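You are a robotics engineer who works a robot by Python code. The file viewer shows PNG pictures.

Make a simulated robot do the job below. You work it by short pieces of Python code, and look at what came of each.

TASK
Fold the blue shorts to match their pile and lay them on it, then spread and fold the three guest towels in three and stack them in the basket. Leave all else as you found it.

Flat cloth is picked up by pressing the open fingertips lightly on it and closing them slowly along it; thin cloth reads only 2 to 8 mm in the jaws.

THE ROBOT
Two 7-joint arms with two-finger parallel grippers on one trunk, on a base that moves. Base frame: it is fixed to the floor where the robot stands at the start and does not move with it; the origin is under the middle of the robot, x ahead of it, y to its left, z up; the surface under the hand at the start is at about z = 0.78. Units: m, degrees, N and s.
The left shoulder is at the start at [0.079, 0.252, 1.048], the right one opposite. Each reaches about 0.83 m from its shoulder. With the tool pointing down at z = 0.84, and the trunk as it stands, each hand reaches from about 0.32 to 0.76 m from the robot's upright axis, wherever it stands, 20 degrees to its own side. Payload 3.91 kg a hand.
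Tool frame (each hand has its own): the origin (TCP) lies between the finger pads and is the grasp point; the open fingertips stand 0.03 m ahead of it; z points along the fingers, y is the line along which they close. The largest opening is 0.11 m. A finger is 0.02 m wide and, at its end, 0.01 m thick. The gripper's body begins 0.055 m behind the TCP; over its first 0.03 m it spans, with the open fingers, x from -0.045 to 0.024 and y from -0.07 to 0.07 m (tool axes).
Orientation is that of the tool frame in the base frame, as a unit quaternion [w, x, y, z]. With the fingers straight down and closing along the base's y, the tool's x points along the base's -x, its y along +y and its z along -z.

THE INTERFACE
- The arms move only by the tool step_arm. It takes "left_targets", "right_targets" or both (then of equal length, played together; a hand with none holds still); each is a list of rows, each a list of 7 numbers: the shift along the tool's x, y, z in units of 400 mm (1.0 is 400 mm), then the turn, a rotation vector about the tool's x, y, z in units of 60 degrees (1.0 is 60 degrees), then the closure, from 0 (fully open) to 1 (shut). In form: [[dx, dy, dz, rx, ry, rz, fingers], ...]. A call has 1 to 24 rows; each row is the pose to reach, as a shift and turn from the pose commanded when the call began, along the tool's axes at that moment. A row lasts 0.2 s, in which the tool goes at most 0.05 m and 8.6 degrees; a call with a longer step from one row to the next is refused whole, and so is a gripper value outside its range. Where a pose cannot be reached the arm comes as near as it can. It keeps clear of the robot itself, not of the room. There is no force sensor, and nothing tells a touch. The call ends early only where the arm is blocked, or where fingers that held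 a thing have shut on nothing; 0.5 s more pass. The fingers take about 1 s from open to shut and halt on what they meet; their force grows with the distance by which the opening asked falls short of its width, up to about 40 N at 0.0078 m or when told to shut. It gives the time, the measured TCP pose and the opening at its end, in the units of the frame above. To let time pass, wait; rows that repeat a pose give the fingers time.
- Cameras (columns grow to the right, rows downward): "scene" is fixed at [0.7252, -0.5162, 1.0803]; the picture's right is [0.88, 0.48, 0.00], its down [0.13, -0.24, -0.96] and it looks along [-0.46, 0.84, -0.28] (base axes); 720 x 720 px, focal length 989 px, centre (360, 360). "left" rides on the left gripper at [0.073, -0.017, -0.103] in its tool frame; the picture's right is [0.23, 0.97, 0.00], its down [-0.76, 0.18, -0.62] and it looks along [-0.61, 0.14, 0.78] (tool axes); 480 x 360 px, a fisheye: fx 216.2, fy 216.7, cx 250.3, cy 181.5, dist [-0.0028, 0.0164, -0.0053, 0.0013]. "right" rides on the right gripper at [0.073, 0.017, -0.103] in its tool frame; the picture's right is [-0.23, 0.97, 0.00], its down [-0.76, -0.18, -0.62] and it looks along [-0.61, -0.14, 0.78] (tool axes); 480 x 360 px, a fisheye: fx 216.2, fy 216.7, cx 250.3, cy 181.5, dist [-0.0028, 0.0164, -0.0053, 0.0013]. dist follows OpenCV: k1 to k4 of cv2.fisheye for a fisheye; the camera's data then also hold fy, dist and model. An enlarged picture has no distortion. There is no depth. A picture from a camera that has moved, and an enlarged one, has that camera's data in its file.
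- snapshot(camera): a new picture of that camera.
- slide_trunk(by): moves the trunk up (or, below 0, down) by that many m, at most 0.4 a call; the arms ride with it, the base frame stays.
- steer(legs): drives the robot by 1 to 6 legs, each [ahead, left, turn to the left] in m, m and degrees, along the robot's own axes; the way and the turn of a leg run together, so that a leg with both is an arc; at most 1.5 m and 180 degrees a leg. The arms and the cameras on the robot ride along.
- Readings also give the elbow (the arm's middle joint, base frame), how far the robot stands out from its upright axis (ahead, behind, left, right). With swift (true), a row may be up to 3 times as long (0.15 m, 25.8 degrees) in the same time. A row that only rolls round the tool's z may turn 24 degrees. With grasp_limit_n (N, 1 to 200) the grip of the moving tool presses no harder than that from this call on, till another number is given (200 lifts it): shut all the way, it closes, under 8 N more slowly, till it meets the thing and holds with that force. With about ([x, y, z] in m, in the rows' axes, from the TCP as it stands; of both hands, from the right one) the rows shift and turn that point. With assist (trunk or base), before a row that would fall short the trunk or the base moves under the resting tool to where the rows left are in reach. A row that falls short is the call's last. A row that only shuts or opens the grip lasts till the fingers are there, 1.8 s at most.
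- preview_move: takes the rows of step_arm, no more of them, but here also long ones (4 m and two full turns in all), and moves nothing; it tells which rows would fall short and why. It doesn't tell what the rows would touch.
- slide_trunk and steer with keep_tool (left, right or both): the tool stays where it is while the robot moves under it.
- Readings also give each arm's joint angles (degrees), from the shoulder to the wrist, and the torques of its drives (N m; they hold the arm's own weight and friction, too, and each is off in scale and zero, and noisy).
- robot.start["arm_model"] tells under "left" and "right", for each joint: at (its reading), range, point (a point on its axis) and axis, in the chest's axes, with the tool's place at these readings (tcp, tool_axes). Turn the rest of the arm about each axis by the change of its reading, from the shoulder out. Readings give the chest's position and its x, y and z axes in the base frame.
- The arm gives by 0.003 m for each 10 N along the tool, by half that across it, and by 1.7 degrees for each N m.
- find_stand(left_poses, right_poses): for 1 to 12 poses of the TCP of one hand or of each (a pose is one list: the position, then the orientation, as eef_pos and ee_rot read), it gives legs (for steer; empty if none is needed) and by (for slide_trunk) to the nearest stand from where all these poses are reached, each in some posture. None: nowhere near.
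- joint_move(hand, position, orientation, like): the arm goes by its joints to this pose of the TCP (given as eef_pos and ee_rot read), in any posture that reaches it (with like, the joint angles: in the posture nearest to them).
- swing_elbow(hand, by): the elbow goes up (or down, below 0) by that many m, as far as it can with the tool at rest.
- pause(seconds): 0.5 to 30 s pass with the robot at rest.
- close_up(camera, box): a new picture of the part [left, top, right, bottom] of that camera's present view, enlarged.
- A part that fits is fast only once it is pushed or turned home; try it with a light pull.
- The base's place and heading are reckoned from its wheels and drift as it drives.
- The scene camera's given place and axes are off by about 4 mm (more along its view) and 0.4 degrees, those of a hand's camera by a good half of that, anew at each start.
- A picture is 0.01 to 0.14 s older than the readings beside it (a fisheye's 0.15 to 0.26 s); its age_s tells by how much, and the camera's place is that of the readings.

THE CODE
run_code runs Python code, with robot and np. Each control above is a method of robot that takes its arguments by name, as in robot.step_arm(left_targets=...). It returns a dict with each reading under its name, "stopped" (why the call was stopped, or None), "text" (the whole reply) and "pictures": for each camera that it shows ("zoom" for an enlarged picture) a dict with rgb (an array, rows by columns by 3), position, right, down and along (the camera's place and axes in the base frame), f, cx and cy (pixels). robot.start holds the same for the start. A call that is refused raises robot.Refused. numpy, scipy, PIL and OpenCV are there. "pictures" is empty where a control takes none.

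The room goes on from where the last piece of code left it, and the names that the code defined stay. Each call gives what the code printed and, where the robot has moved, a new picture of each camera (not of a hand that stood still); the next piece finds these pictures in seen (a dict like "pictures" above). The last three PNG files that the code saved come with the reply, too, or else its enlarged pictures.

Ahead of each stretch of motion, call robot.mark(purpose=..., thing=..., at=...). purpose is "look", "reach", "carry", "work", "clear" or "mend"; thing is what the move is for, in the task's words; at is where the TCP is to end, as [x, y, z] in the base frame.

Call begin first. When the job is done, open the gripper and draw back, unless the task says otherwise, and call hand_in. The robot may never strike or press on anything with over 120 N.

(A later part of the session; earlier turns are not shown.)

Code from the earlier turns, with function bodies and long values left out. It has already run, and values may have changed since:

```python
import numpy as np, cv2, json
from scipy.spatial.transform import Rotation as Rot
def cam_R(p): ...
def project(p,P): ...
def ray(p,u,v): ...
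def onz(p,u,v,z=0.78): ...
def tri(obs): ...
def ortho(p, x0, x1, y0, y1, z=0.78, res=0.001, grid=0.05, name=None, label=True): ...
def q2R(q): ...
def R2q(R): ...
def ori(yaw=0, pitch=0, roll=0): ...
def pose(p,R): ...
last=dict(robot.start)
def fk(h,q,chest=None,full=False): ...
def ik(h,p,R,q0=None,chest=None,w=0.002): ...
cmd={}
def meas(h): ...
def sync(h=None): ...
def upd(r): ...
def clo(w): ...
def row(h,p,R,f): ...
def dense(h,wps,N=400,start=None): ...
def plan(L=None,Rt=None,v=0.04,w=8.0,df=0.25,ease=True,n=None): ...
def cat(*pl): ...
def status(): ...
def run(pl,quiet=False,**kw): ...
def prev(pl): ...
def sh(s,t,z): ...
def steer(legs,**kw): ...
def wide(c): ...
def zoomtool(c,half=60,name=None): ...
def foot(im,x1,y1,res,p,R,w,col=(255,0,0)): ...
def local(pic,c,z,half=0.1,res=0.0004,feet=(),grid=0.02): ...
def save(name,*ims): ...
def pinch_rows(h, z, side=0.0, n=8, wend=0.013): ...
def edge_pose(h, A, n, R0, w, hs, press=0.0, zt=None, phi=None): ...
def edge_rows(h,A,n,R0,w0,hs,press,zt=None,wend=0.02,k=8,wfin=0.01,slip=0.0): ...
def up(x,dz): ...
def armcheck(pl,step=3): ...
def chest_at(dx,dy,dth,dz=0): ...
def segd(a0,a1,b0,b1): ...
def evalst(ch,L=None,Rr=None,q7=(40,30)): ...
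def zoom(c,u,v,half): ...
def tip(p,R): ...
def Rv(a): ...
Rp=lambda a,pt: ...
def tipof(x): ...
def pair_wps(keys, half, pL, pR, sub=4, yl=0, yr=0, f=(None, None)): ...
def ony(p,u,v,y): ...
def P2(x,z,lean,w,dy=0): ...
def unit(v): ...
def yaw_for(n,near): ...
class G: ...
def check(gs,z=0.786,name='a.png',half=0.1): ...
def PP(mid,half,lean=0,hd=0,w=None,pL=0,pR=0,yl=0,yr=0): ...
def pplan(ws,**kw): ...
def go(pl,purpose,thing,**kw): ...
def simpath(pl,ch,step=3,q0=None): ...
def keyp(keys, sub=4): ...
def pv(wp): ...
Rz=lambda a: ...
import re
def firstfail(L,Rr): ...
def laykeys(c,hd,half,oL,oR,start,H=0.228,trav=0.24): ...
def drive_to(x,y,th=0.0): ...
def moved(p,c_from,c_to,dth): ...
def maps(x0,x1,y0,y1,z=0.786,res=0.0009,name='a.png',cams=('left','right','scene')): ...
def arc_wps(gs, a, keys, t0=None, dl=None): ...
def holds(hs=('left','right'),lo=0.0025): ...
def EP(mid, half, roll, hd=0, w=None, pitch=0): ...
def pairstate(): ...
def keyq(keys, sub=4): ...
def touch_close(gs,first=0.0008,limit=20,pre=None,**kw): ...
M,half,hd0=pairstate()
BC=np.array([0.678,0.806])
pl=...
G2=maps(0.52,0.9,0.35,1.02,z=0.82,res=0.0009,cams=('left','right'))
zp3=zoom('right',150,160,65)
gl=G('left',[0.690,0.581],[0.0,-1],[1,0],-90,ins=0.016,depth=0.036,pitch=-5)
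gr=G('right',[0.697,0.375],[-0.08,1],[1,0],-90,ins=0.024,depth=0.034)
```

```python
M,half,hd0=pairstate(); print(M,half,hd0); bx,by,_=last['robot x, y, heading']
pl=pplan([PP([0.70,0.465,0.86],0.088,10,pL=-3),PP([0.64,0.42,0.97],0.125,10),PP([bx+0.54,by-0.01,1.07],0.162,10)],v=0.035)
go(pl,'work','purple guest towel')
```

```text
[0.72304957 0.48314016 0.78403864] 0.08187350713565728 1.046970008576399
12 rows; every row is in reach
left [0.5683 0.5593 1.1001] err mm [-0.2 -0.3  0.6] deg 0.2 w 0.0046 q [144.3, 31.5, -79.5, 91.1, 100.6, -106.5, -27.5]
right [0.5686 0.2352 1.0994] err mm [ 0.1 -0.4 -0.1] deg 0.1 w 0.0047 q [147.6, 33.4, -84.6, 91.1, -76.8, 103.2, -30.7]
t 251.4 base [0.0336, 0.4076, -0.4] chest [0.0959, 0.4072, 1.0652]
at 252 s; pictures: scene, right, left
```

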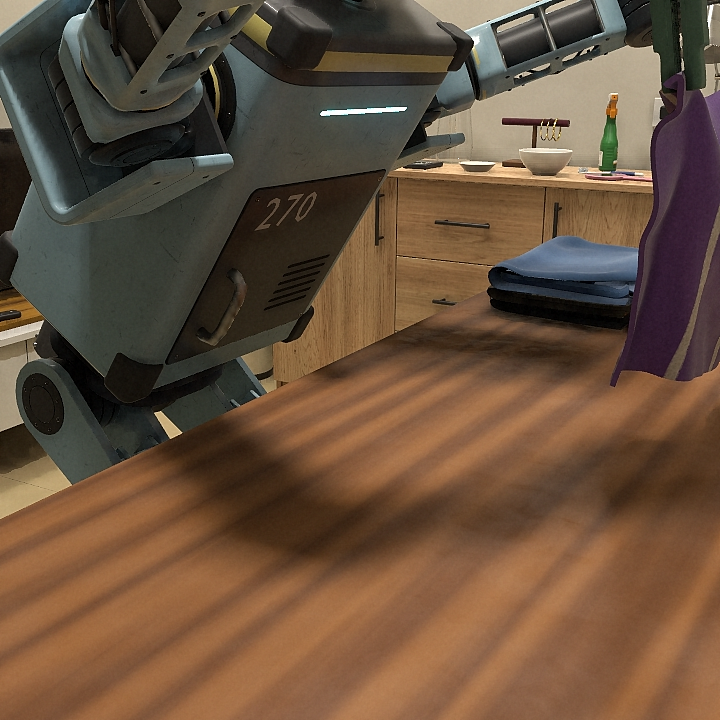

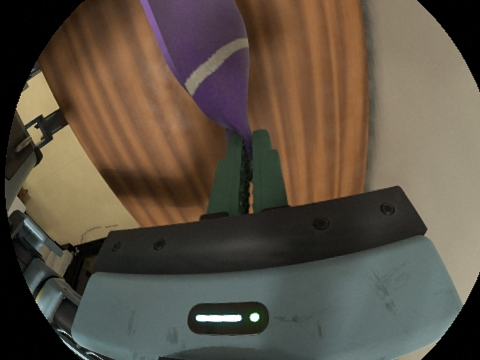

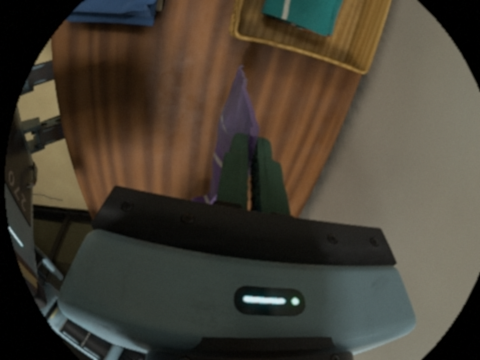

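```python
M,half,hd0=pairstate()
def laykeys2(c,hd,half,oL,oR,start,H=0.228,trav=0.245,ln=26):
    # hands travel opposite to the heading
    dv=-np.array([np.cos(np.radians(hd)),np.sin(np.radians(hd))]); c=np.array(c); s0=c-dv*trav/2; zt=0.782
    return [start,[c[0]+0.02,c[1]-0.03,zt+H+0.02,half,14,hd*0.5,oL*0.55,oR*0.55],[*s0,zt+H+0.003,half,ln,hd,oL,oR],[*(s0+dv*0.09),zt+H*0.76,half,ln*0.6,hd,oL,oR],[*(s0+dv*trav),zt+0.018,half,0,hd,oL,oR]]
for cx,cy in ((0.505,-0.065),(0.515,-0.065)):
    K=laykeys2([bx+cx,by+cy],-89,0.167,25,17,[*M,half,10,0,0,0])
    pl=pplan(keyp(K),v=0.036,w=7.9); simpath(pl,None,4); prev(pl)
```

```text
0  l [ 144   30  -80   89   99 -106  -32] e0 r [148  35 -85  95 -77 104 -25] e0 gap 0.318
4  l [142  15 -85  74  90 -99 -62] e0 r [154  41 -91 113 -71 108  15] e0 gap 0.268
8  l [140   0 -86  58  84 -85 -89] e0 r [160  37 -98 120 -59 109  52] e0 gap 0.219
12  l [ 136  -15  -82   38   85  -69 -115] e0 r [ 163   29 -107  116  -46  108   80] e0 gap 0.143
16  l [ 132    2  -90   63   80  -72 -111] e0 r [ 153   18 -105  113  -49   89   86] e0 gap 0.150
20  l [ 127   13  -99   76   73  -71 -110] e0 r [ 141    5 -108  106  -58   72   89] e0 gap 0.150
22  l [ 124   16 -102   78   70  -69 -110] e0 r [ 136    1 -110  102  -62   67   89] e0 gap 0.150
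23 rows; left hand would fall short: row 12, 13, 14 (row 12: the arm would meet the robot's body; short by 0.004 m and 1.0 degrees; another posture of the arm reaches the last pose; with assist the robot looks for a place from which the rows are in reach)
0  l [ 144   30  -80   89   99 -106  -32] e0 r [148  35 -85  94 -77 104 -26] e0 gap 0.318
4  l [142  15 -85  71  90 -98 -64] e0 r [153  40 -91 112 -72 108  14] e0 gap 0.268
8  l [139  -1 -86  53  85 -85 -92] e0 r [159  36 -98 118 -60 110  50] e0 gap 0.218
12  l [ 136  -18  -82   31   86  -69 -120] e0 r [ 162   29 -107  115  -47  109   79] e0 gap 0.135
16  l [ 131    0  -90   60   81  -71 -114] e0 r [ 152   18 -105  111  -49   91   85] e0 gap 0.146
20  l [ 126   12  -99   73   74  -70 -112] e0 r [ 140    6 -108  105  -59   74   87] e0 gap 0.147
22  l [ 124   15 -102   75   70  -68 -112] e0 r [ 135    1 -110  100  -62   69   87] e0 gap 0.146
23 rows; left hand would fall short: row 12, 13, 14 (row 12: the arm would meet the robot's body; short by 0.021 m and 4.0 degrees; another posture of the arm reaches the last pose; with assist the robot looks for a place from which the rows are in reach)
at 255 s; pictures: scene
```

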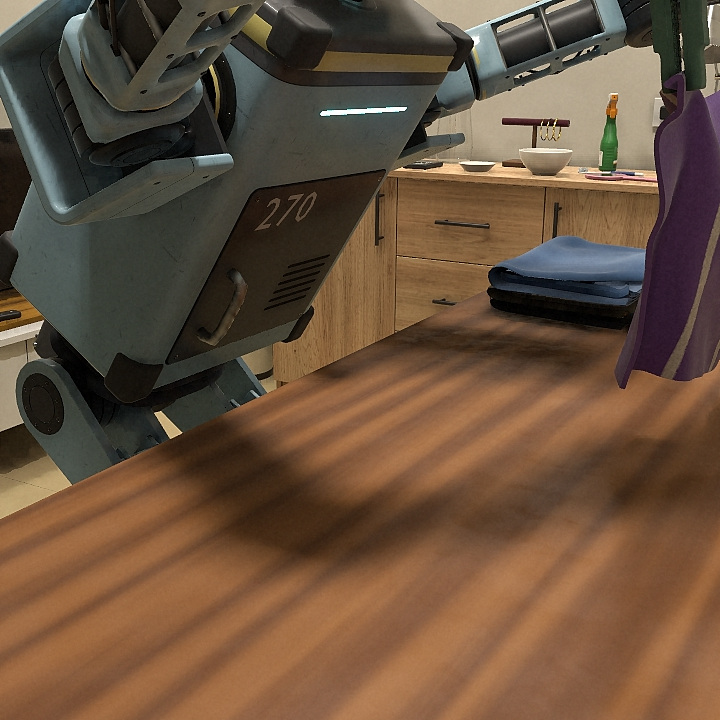

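```python
K=laykeys2([bx+0.50,by-0.058],-89,0.167,25,18,[*M,half,10,0,0,0],trav=0.24)
pl=pplan(keyp(K),v=0.036,w=7.9)
go(pl,'work','purple guest towel')
```

```text
23 rows; left hand would fall short: row 13 (row 13: the arm would meet the robot's body; short by 0.007 m and 1.0 degrees; another posture of the arm reaches the last pose; with assist the robot looks for a place from which the rows are in reach)
NOT RUN
at 255 s; pictures: scene
```

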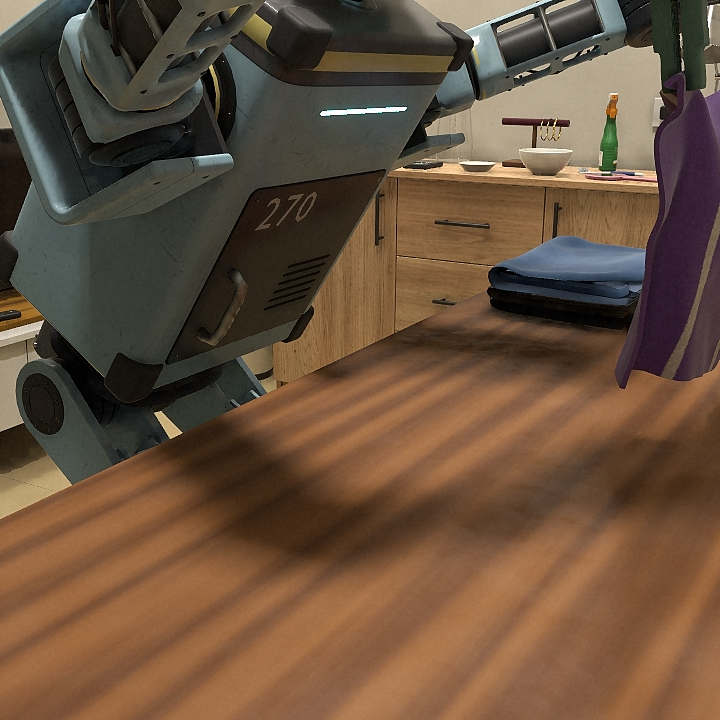

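```python
K=laykeys2([bx+0.50,by-0.05],-88,0.167,25,17,[*M,half,10,0,0,0],trav=0.236,ln=30)
pl=pplan(keyp(K),v=0.036,w=7.9)
go(pl,'work','purple guest towel')
```

```text
22 rows; every row is in reach
left [0.6835 0.481  0.8271] err mm [-0.3  0.1 -0.1] deg 0.1 w 0.0044 q [122.7, 18.8, -99.7, 81.7, 67.4, -71.0, -108.6]
right [0.3705 0.4694 0.8287] err mm [-0.9 -0.6  0. ] deg 0.2 w 0.0046 q [134.8, -0.1, -108.9, 102.2, -63.2, 68.2, 89.5]
t 260.2 base [0.0336, 0.4076, -0.4] chest [0.0956, 0.4069, 1.0657]
at 260 s; pictures: scene, right, left
```

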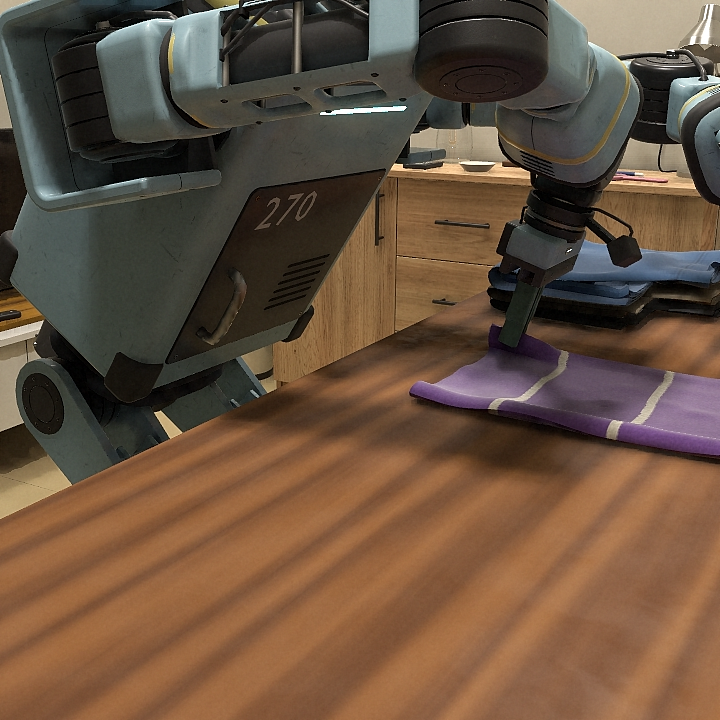

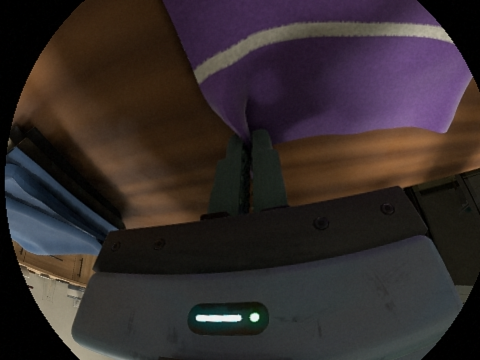

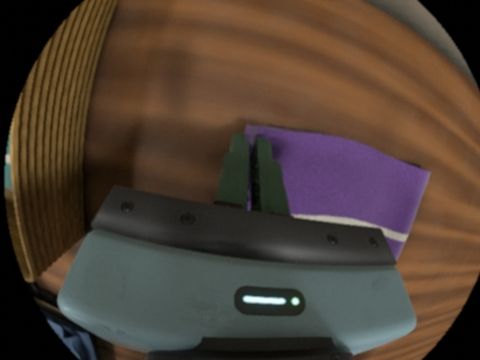

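```python
k0=K[-1]; cxw=k0[0]
K2=[k0,[cxw,by+0.0,0.93,0.167,10,-88,25,17],[cxw+0.005,by-0.07,1.035,0.167,22,-88,25,18],[cxw+0.005,by-0.14,1.055,0.167,30,-88,25,18]]
go(pplan(keyp(K2),v=0.035,w=7),'mend','purple guest towel')
```

```text
11 rows; right hand would fall short: row 10, 11 (row 10: the arm would meet the robot's body; short by 0.032 m and 4.0 degrees; the last pose is in reach with the trunk moved by 0.05 m; with assist the robot looks for a place from which the rows are in reach)
NOT RUN
at 260 s; pictures: scene
```

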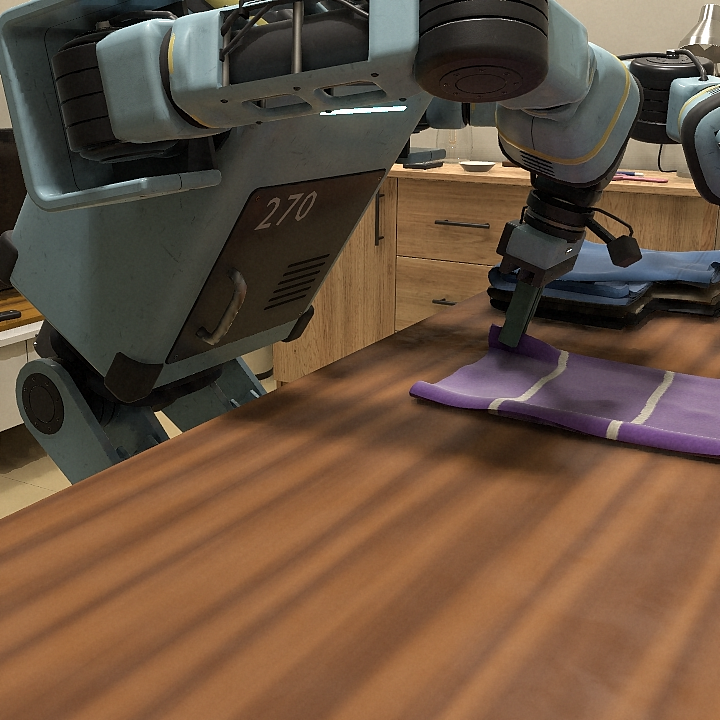

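```python
def ok(pl):
    n=len(pl['left']); idx=np.unique(np.linspace(0,n-1,min(n,24)).round().astype(int))
    t=robot.preview_move(**{h+'_targets':[row(h,*pl[h][i]) for i in idx] for h in pl})['text']
    return 'OK' if 'every row' in t else re.sub(r'; (another|the last|no clear|with assist)[^)]*','',t).replace('\n',' | ')[:170]
for dx,ys,zs,ln,oR in ((0.015,-0.14,1.045,35,20),(0.015,-0.12,1.045,30,20),(0.02,-0.12,1.045,35,18),(0.015,-0.13,1.04,38,18),(0.025,-0.11,1.045,30,18),(0.015,-0.16,1.04,42,18)):
    K2=[k0,[cxw+dx/2,by+0.0,0.93,0.167,12,-88,25,17],[cxw+dx,by+ys*0.5,1.02,0.167,ln*0.8,-88,26,oR],[cxw+dx,by+ys,zs,0.167,ln,-88,27,oR]]
    K3=[[cxw+dx,by+ys+0.05,1.012,0.167,ln*0.9,-88,26,oR],[cxw+dx/2,by+ys+0.12,0.955,0.167,ln*0.6,-88,25,17],[cxw,by+0.12,0.80,0.167,0,-88,25,17]]
    print(dx,ys,zs,ln,oR,ok(pplan(keyp(K2+K3),v=0.035,w=7)))
```

```text
0.015 -0.14 1.045 35 20 right hand would fall short: row 10 (row 10: the arm would meet the robot's body; short by 0.013 m and 1.0 degrees)
0.015 -0.12 1.045 30 20 OK
0.02 -0.12 1.045 35 18 right hand would fall short: row 10 (row 10: the arm would meet the robot's body; short by 0.012 m and 2.0 degrees)
0.015 -0.13 1.04 38 18 right hand would fall short: row 9, 10 (row 9: the arm would meet the robot's body; short by 0.006 m and 1.0 degrees)
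0.025 -0.11 1.045 30 18 OK
0.015 -0.16 1.04 42 18 right hand would fall short: row 10 (row 10: the arm would meet the robot's body; short by 0.029 m and 3.0 degrees)
at 260 s; pictures: scene
```

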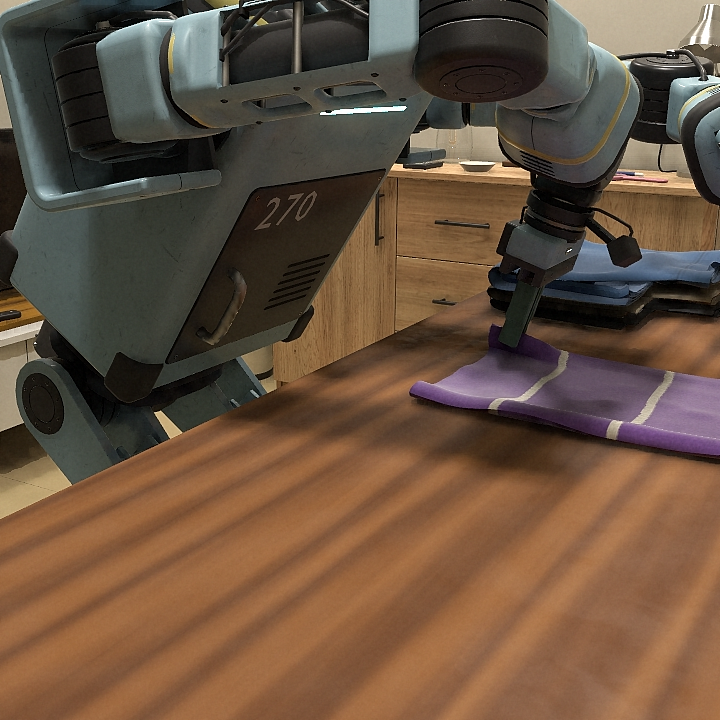

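```python
dx,ys,zs,ln,oR=0.015,-0.12,1.045,30,20
K2=[k0,[cxw+dx/2,by+0.0,0.93,0.167,12,-88,25,17],[cxw+dx,by+ys*0.5,1.02,0.167,ln*0.8,-88,26,oR],[cxw+dx,by+ys,zs,0.167,ln,-88,27,oR]]
r=go(pplan(keyp(K2),v=0.035,w=7),'mend','purple guest towel')
if r and not r['stopped']: steer([[0,-0.11,0]])
```

```text
10 rows; right hand would fall short: row 10 (row 10: the arm would meet the robot's body; short by 0.007 m and 1.0 degrees; the last pose is in reach with the trunk moved by 0.05 m; with assist the robot looks for a place from which the rows are in reach)
NOT RUN
at 260 s; pictures: scene
```

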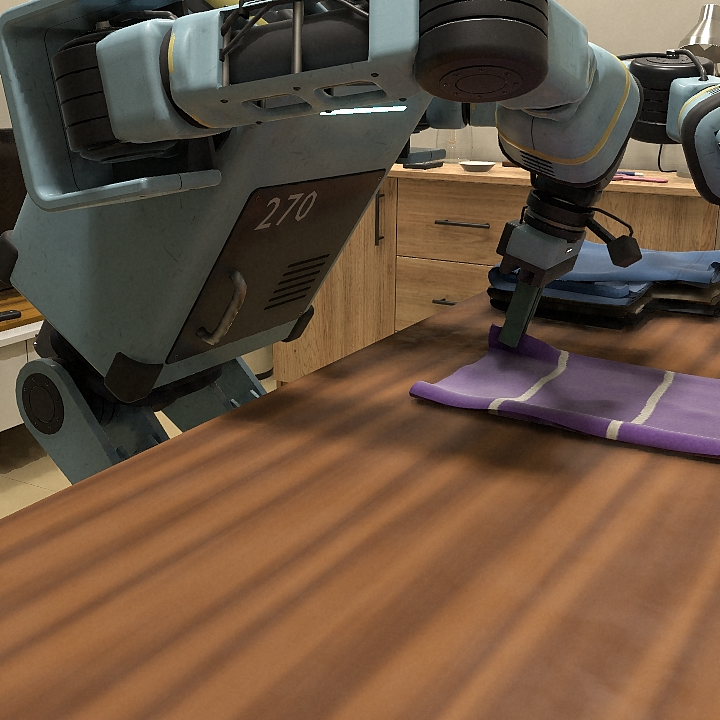

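```python
for dx,ys,zs,ln,oR in ((0.025,-0.11,1.043,28,19),(0.025,-0.10,1.04,25,19),(0.03,-0.09,1.04,22,19)):
    K2=[k0,[cxw+dx/2,by+0.0,0.93,0.167,12,-88,25,17],[cxw+dx,by+ys*0.5,1.02,0.167,ln*0.8,-88,26,oR],[cxw+dx,by+ys,zs,0.167,ln,-88,27,oR]]
    pl=pplan(keyp(K2),v=0.035,w=7); s=ok(pl); print(dx,ys,s)
    if s=='OK': break
if s=='OK':
    r=go(pl,'mend','purple guest towel')
    if r and not r['stopped']: steer([[0,-0.11,0]])
```

```text
0.025 -0.11 OK
10 rows; every row is in reach
left [0.7073 0.3152 1.0662] err mm [-0.1 -0.3 -0.4] deg 0.3 w 0.0044 q [136.0, 0.4, -81.3, 56.7, 84.4, -68.1, -111.5]
right [0.3961 0.3045 1.0687] err mm [-0.9 -0.9  0.7] deg 0.3 w 0.0046 q [157.9, 15.7, -99.6, 101.5, -41.7, 114.6, 85.9]
t 262.6 base [0.0336, 0.4076, -0.4] chest [0.0957, 0.4072, 1.0652]
left [0.7067 0.2081 1.0666] err mm [0. 0. 0.] deg 0.0 w 0.0044 q [136.0, 0.5, -81.3, 56.7, 84.4, -68.2, -111.6]
right [0.3958 0.1972 1.0683] err mm [0. 0. 0.] deg 0.0 w 0.0046 q [158.0, 15.6, -99.7, 101.5, -41.9, 114.6, 86.1]
t 264.9 base [0.034, 0.3011, -0.5] chest [0.0952, 0.2997, 1.0652]
at 265 s; pictures: scene, right, left
```

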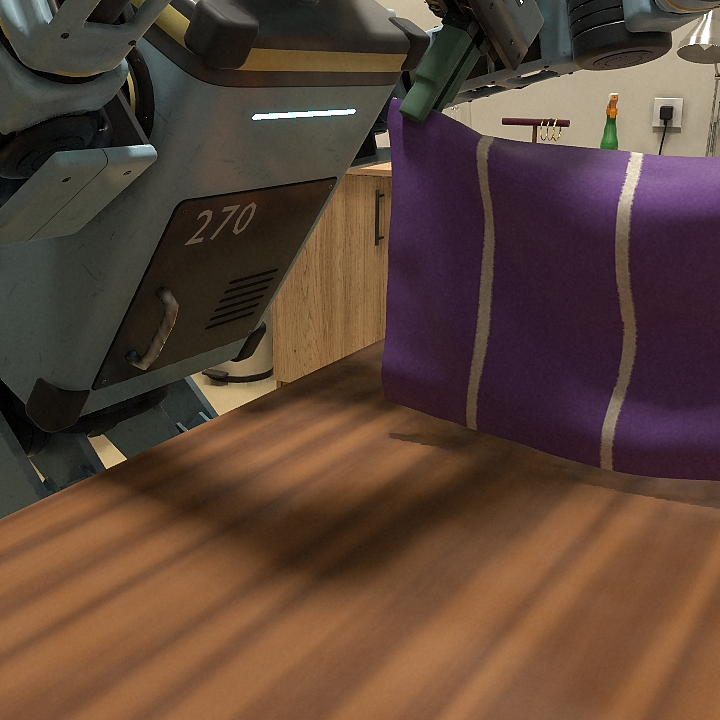

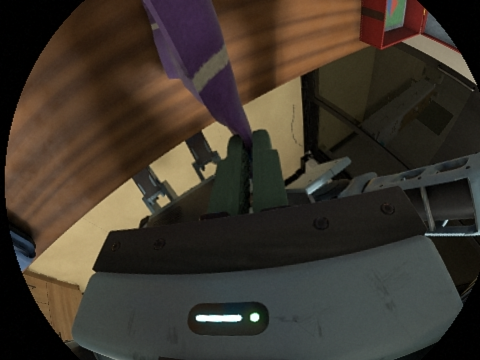

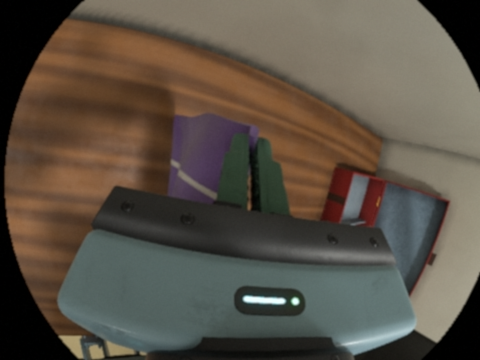

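```python
H1=dict(seen)
za=zoom('scene',480,400,120); zb=zoom('left',200,150,55); zc=zoom('right',190,60,55)
save('a.png',cv2.resize(za['rgb'],(560,560)),zb['rgb'],zc['rgb'])
print('near corner',tri([(H1['scene'],384,400),(H1['right'],170,78)]))
for z in (0.79,0.80,0.81): print(z,np.round(onz(H1['left'],174,115,z),3),np.round(onz(H1['left'],171,162,z),3),np.round(onz(H1['scene'],607,470,z),3),np.round(onz(H1['scene'],472,430,z),3))
print(pairstate())
```

```text
near corner (array([0.36136613, 0.19146454, 0.81235434]), array([0.0032, 0.0032]))
0.79 [0.745 0.196 0.79 ] [0.663 0.184 0.79 ] [0.552 0.186 0.79 ] [0.428 0.218 0.79 ]
0.8 [0.745 0.198 0.8  ] [0.664 0.186 0.8  ] [0.558 0.162 0.8  ] [0.438 0.193 0.8  ]
0.81 [0.744 0.2   0.81 ] [0.666 0.189 0.81 ] [0.564 0.138 0.81 ] [0.449 0.168 0.81 ]
(array([0.55369982, 0.18982046, 1.04312767]), np.float64(0.16725506842448207), np.float64(-87.85716558059185))
at 268 s; pictures: a.png
```

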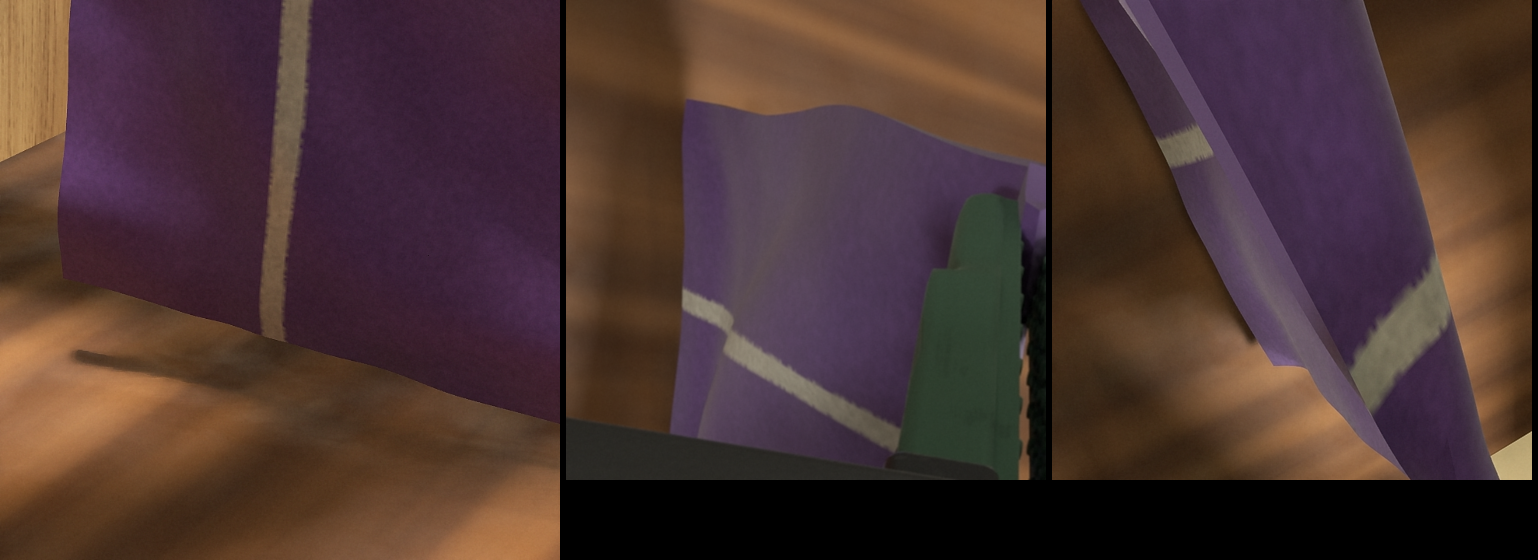

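```python
bx,by,_=last['robot x, y, heading']; M,half,hd0=pairstate()
K3=[[*M,0.167,28,-88,27,19],[M[0]-0.005,by-0.055,1.024,0.168,25,-88,26,19],[M[0]-0.012,by+0.015,0.985,0.169,18,-88,25,18],[M[0]-0.02,by+0.075,0.92,0.169,10,-88,25,17],[M[0]-0.024,by+0.118,0.845,0.169,3,-88,25,17]]
r=go(pplan(keyp(K3),v=0.028,w=7),'mend','purple guest towel')
```

```text
12 rows; every row is in reach
left [0.6862 0.4261 0.8725] err mm [0.3 0.1 0.3] deg 0.3 w 0.0044 q [125.8, 28.2, -96.4, 86.9, 71.7, -71.1, -113.9]
right [0.369  0.4147 0.8739] err mm [-0.5 -0.3  0.3] deg 0.2 w 0.0046 q [137.6, -9.3, -103.7, 90.8, -57.3, 76.7, 89.8]
t 270.6 base [0.034, 0.3009, -0.5] chest [0.0948, 0.2997, 1.066]
at 271 s; pictures: scene, right, left
```

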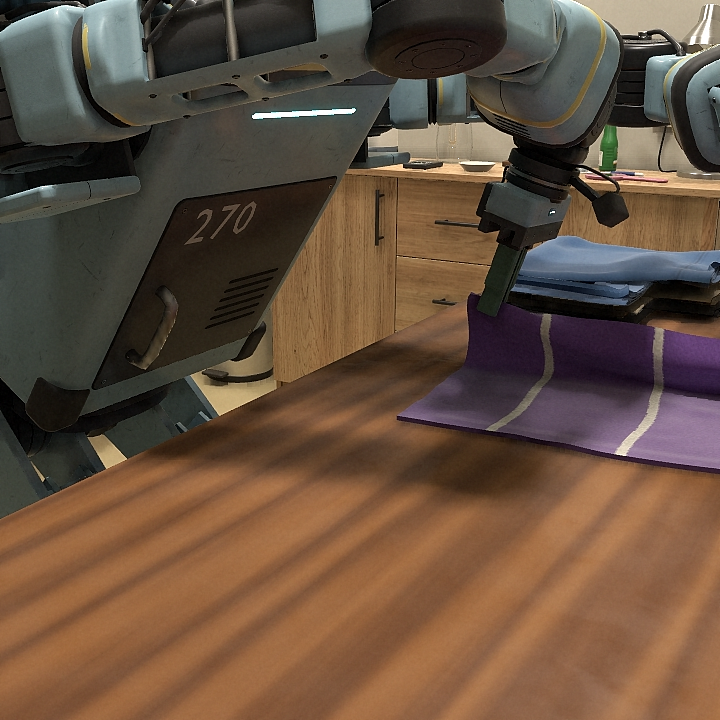

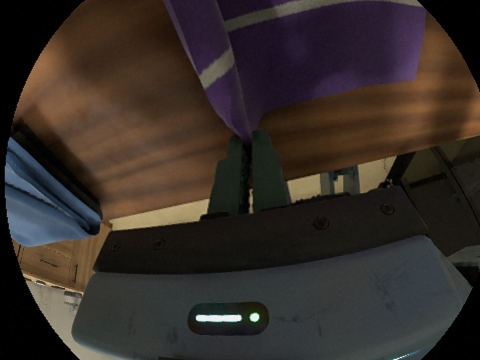

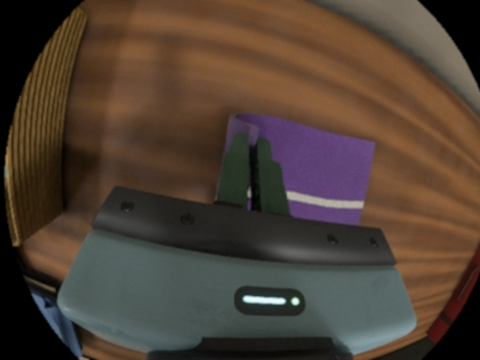

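```python
print(onz(seen['scene'],398,417,0.786))
robot.mark(purpose='work',thing='purple guest towel',at=[0.686,0.48,0.83])
steer([[0,0.058,0]])
M,half,hd0=pairstate()
w0=PP([M[0],M[1]+0.002,0.803],half,1,hd0,pL=-25,pR=17)
go(pplan([w0],v=0.02),'work','purple guest towel',quiet=True)
w1=PP([M[0],M[1]+0.008,0.812],half,1,hd0,w=0.054,pL=-25,pR=17)
w2=PP([M[0],M[1]-0.005,0.865],half-0.01,1,hd0+2,w=0.054,pL=-20,pR=12)
L=[w1[0],w2[0],([0.52,0.50,0.94],ori(-125,-5)),([0.385,0.48,0.90],ori(-88))]
Rr=[w1[1],w2[1],([0.385,0.33,0.92],ori(-125,3)),([0.385,0.275,0.90],ori(-88))]
go(plan(L,Rr,v=0.04,df=0.2),'clear','purple guest towel')
H2=maps(0.27,0.8,0.18,0.6)
```

```text
[0.35360896 0.22741089 0.786     ]
left [0.6869 0.4816 0.8718] err mm [0. 0. 0.] deg 0.0 w 0.0044 q [125.9, 28.0, -96.6, 87.0, 71.4, -71.3, -113.7]
right [0.37   0.4712 0.8741] err mm [0. 0. 0.] deg 0.0 w 0.0046 q [132.8, -8.4, -99.2, 90.7, -62.6, 81.4, 92.5]
t 273.6 base [0.0315, 0.356, -0.5] chest [0.0959, 0.3559, 1.0656]
4 rows; every row is in reach
17 rows; every row is in reach
left [0.3849 0.4798 0.9   ] err mm [-0.1 -0.2  0. ] deg 0.3 w 0.0545 q [131.8, 38.2, -91.8, 135.0, 97.9, -87.9, 9.0]
right [0.3848 0.2746 0.9   ] err mm [-0.2 -0.4  0. ] deg 0.1 w 0.0545 q [133.2, 28.6, -93.0, 130.0, -81.6, 85.7, 8.4]
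t 278.9 base [0.0315, 0.3562, -0.5] chest [0.0959, 0.3559, 1.0656]
at 279 s; pictures: scene, right, left, a.png
```

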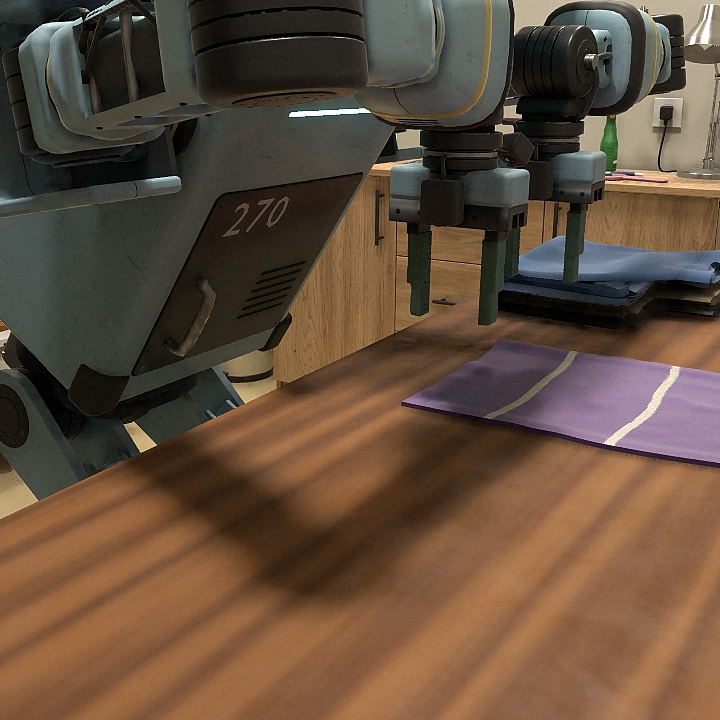

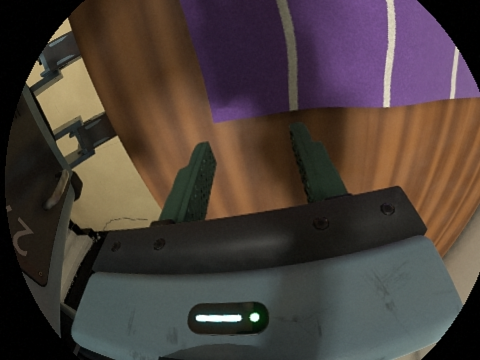

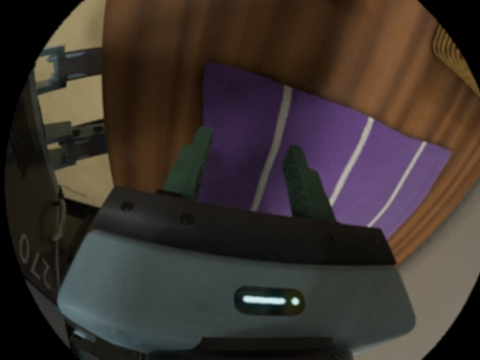

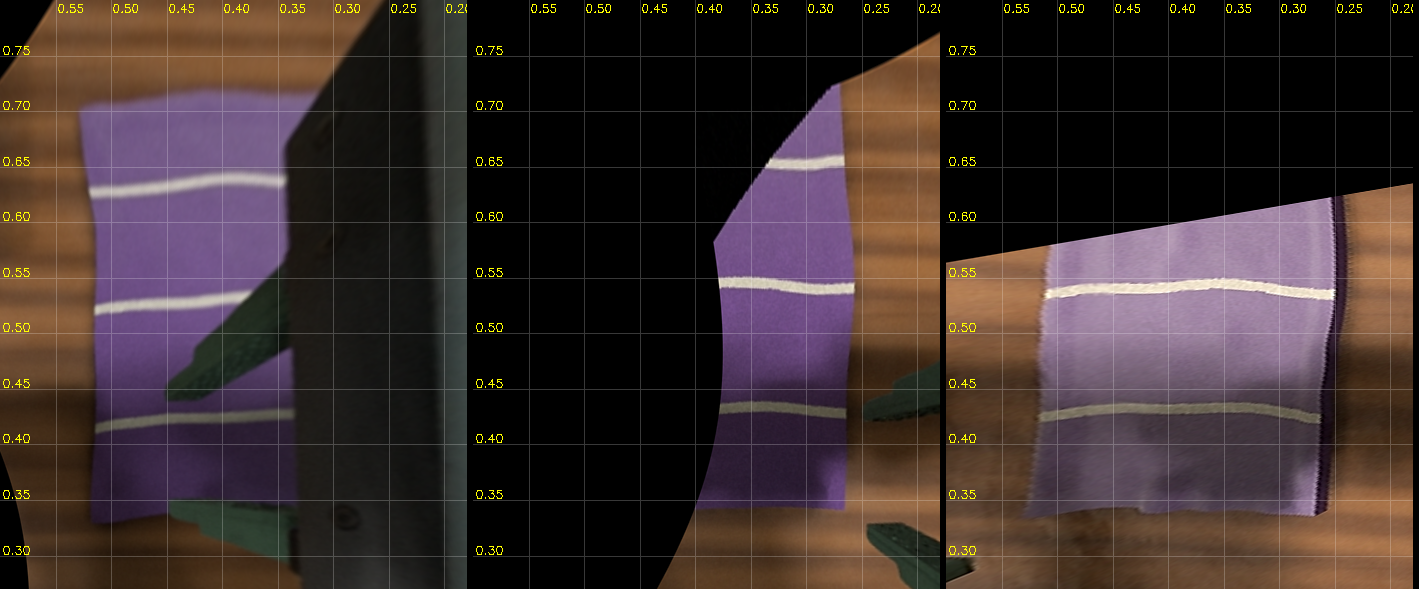

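```python
gl=G('left',[0.331,0.519],[0.07,-1],[1,0],-90,ins=0.022,pitch=-13); gr=G('right',[0.342,0.266],[0.02,1],[1,0],-90,ins=0.022)
pl=plan([up(gl.e,0.025)],[up(gr.e,0.025)],v=0.03)
full=cat(pl,{'left':[gl.e]+gl.rows(0),'right':[gr.e]+gr.rows(0)}); s=ok(full); print(s); simpath(full,None,6)
if s=='OK': go(pl,'reach','purple guest towel'); check([gl,gr])
```

```text
OK
0  l [131  37 -93 136  96 -89  12] e0 r [132  28 -94 131 -84  85  11] e0 gap 0.198
6  l [ 125   28 -105  140   83  -93   27] e0 r [ 125   23 -102  135 -101   82   24] e0 gap 0.160
12  l [ 126   28 -106  140   79  -94   28] e0 r [ 125   23 -103  135 -105   83   25] e0 gap 0.160
13  l [ 126   28 -106  140   79  -94   28] e0 r [ 125   23 -103  135 -105   83   25] e0 gap 0.160
4 rows; every row is in reach
left [0.3423 0.491  0.839 ] err mm [ 0.1  0.  -0.4] deg 0.2 w 0.0545 q [128.0, 28.6, -101.9, 140.7, 88.3, -93.8, 26.8]
right [0.3516 0.2877 0.8406] err mm [-0.  -0.1 -0.1] deg 0.2 w 0.0545 q [127.6, 23.4, -99.6, 136.1, -95.6, 83.1, 23.7]
t 280.2 base [0.0315, 0.3562, -0.5] chest [0.0959, 0.3559, 1.0656]
at 280 s; pictures: scene, right, left, a.png
```

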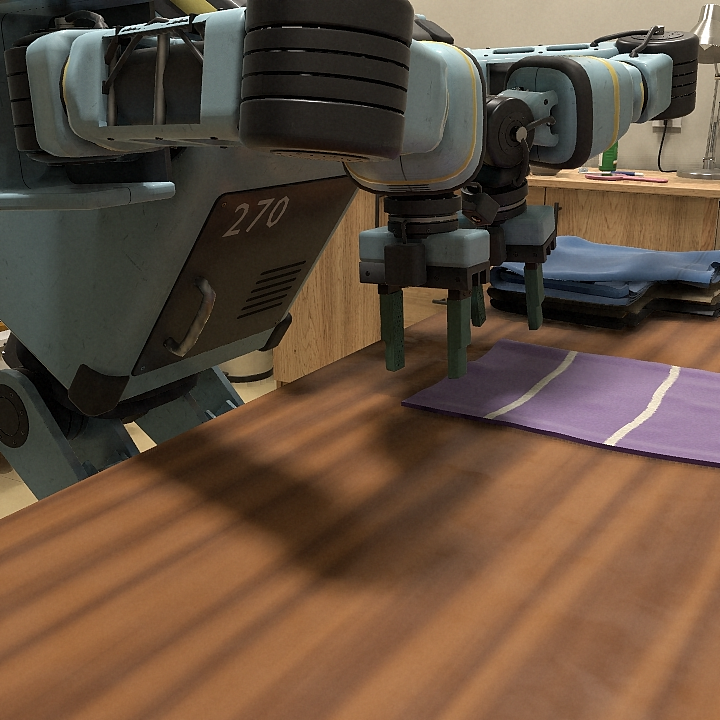

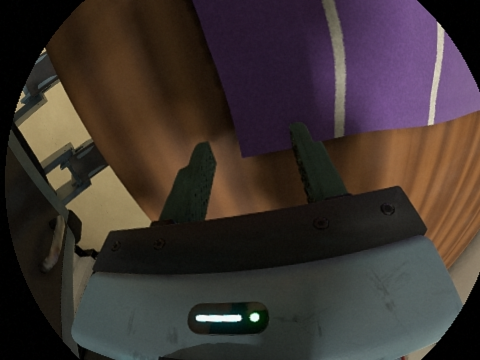

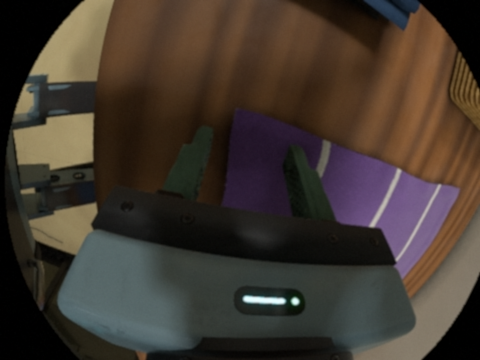

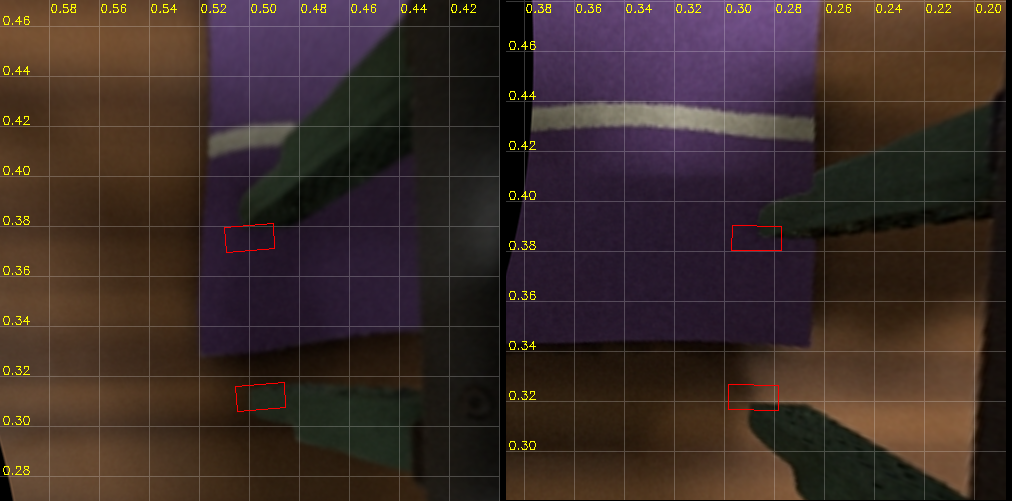

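```python
robot.mark(purpose='reach',thing='purple guest towel',at=[float(x) for x in gl.e[0]])
touch_close([gl,gr],first=0.0008)
if holds():
    aa=unit([1,-0.025]); T0={h:tipof(cmd[h]) for h in cmd}
    gl.R0=ori(-86,-6)
    W=arc_wps([gl,gr],aa,[(0.018,0.045,3),(0.068,0.088,-8),(0.128,0.066,-22),(0.164,0.022,-30)],T0)
    W['left'][0]=(W['left'][0][0],Rot.from_euler('y',-3,degrees=True)*ori(-86,-13),None)
    go(plan(W['left'],W['right'],v=0.024,w=6),'work','purple guest towel')
```

```text
left give mm 1.3 press 0.5
right give mm 0.0 press 2.3
left [0.3597 0.4921 0.8147] err mm [-0.3 -0.1  1.3] deg 0.2 w 0.0059 q [126.7, 27.7, -106.8, 139.6, 79.1, -93.3, 28.2]
right [0.3698 0.2875 0.8151] err mm [0.4 0.  2.2] deg 0.3 w 0.0063 q [126.2, 22.8, -104.3, 135.4, -105.5, 82.2, 25.0]
t 283.2 base [0.0316, 0.3563, -0.5] chest [0.0954, 0.3558, 1.0654]
12 rows; every row is in reach
left [0.5427 0.4912 0.8294] err mm [-0.4 -0.5 -0.3] deg 0.3 w 0.0046 q [121.2, 21.1, -98.7, 74.9, 111.4, -104.4, -32.5]
right [0.5533 0.2825 0.8322] err mm [ 0.4 -0.4 -0.3] deg 0.1 w 0.0046 q [119.4, 13.0, -94.9, 66.3, -66.3, 101.1, -35.0]
t 286.4 base [0.0315, 0.3562, -0.5] chest [0.0957, 0.3557, 1.0647]
at 286 s; pictures: scene, right, left
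```

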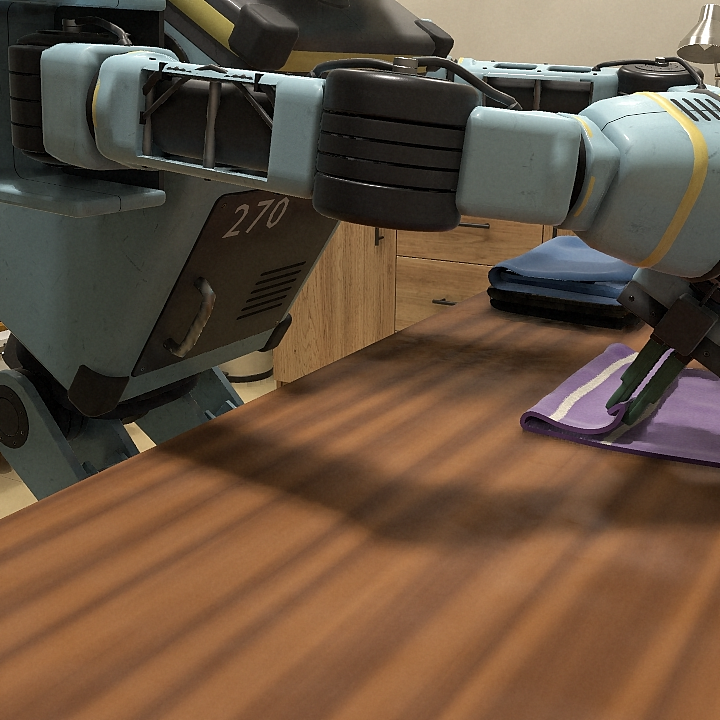

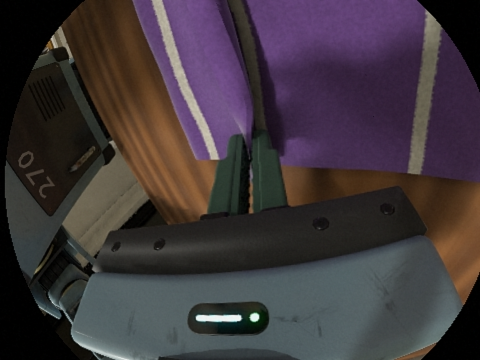

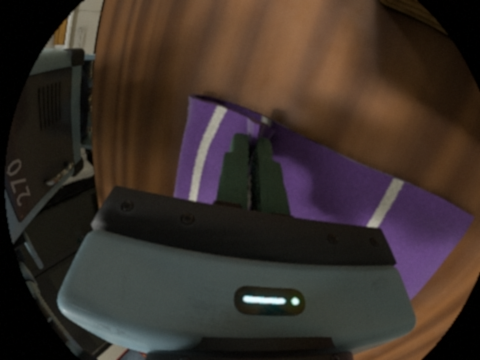

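```python
W=arc_wps([gl,gr],aa,[(0.181,0.026,-25,0.036),(0.216,0.030,-15,0.045),(0.275,0.085,0,0.054)],T0)
go(plan(W['left'],W['right'],v=0.025,w=7,df=0.17),'clear','purple guest towel')
robot.mark(purpose='reach',thing='purple guest towel',at=[0.70,0.505,0.815])
steer([[0.04,0.035,0]])
H3=maps(0.4,0.82,0.18,0.6,res=0.0008,cams=('left','right'))
```

```text
8 rows; every row is in reach
left [0.6389 0.4887 0.8975] err mm [-0.2 -0.6  0.7] deg 0.4 w 0.0536 q [129.9, 21.3, -96.8, 75.1, 94.1, -92.9, -32.3]
right [0.6488 0.2806 0.8992] err mm [-0.1  0.1 -0.3] deg 0.3 w 0.0536 q [129.5, 13.2, -96.4, 66.7, -81.7, 88.0, -36.4]
t 288.4 base [0.0315, 0.3562, -0.5] chest [0.0955, 0.3556, 1.0682]
left [0.6796 0.5229 0.897 ] err mm [0. 0. 0.] deg 0.0 w 0.0536 q [129.8, 21.4, -96.9, 75.1, 94.1, -92.9, -32.3]
right [0.6895 0.3146 0.8997] err mm [0. 0. 0.] deg 0.0 w 0.0536 q [129.6, 13.1, -96.6, 66.9, -81.9, 88.1, -36.1]
t 289.9 base [0.0742, 0.3937, -0.7] chest [0.136, 0.3894, 1.068]
at 290 s; pictures: scene, right, left, a.png
```

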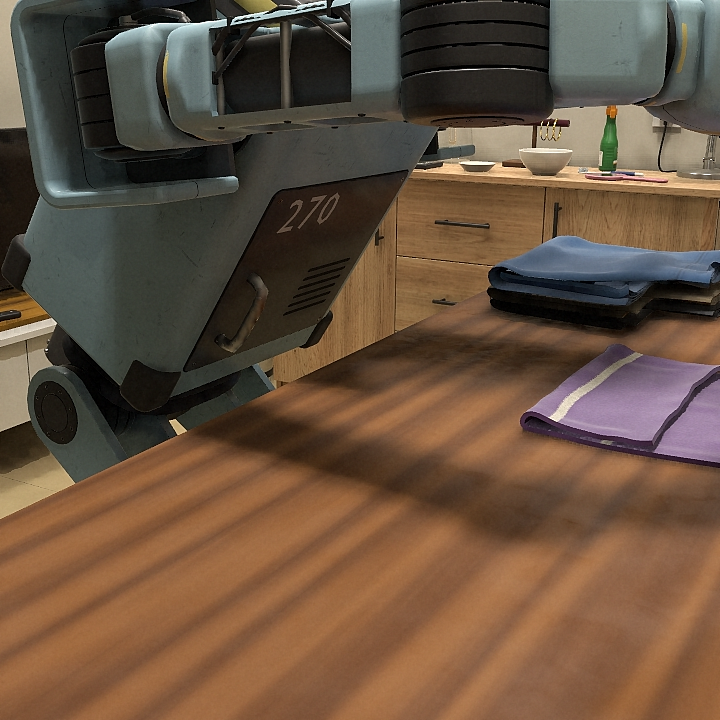

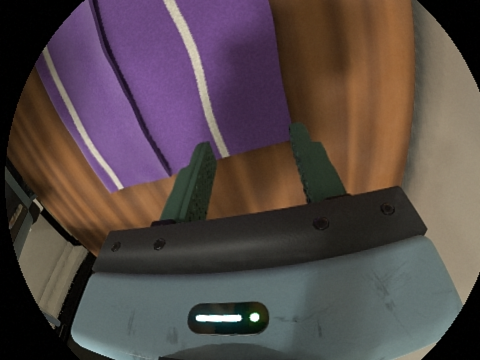

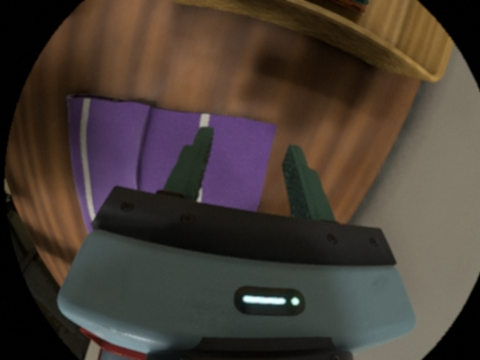

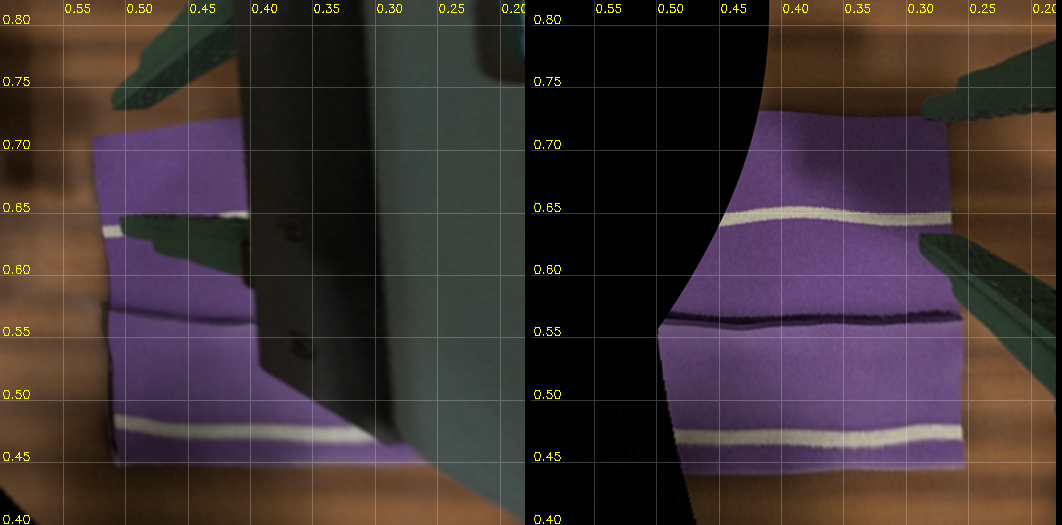

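```python
gl=G('left',[0.711,0.527],[0.11,-1],[-1,0],-90,ins=0.022); gr=G('right',[0.728,0.267],[0.0,1],[-1,0],-90,ins=0.022)
go(plan([up(gl.e,0.025)],[up(gr.e,0.025)],v=0.03),'reach','purple guest towel'); check([gl,gr])
```

```text
4 rows; every row is in reach
left [0.7038 0.5045 0.8379] err mm [-0.5  0.4 -0.3] deg 0.2 w 0.0536 q [122.0, 16.8, -94.8, 62.9, 94.5, -87.7, -37.3]
right [0.7188 0.2894 0.8404] err mm [-0.   0.4 -0.3] deg 0.2 w 0.0536 q [123.3, 10.0, -97.9, 52.9, -82.4, 87.1, -48.2]
t 291.2 base [0.0743, 0.3938, -0.7] chest [0.1364, 0.3898, 1.068]
at 291 s; pictures: scene, right, left, a.png
```

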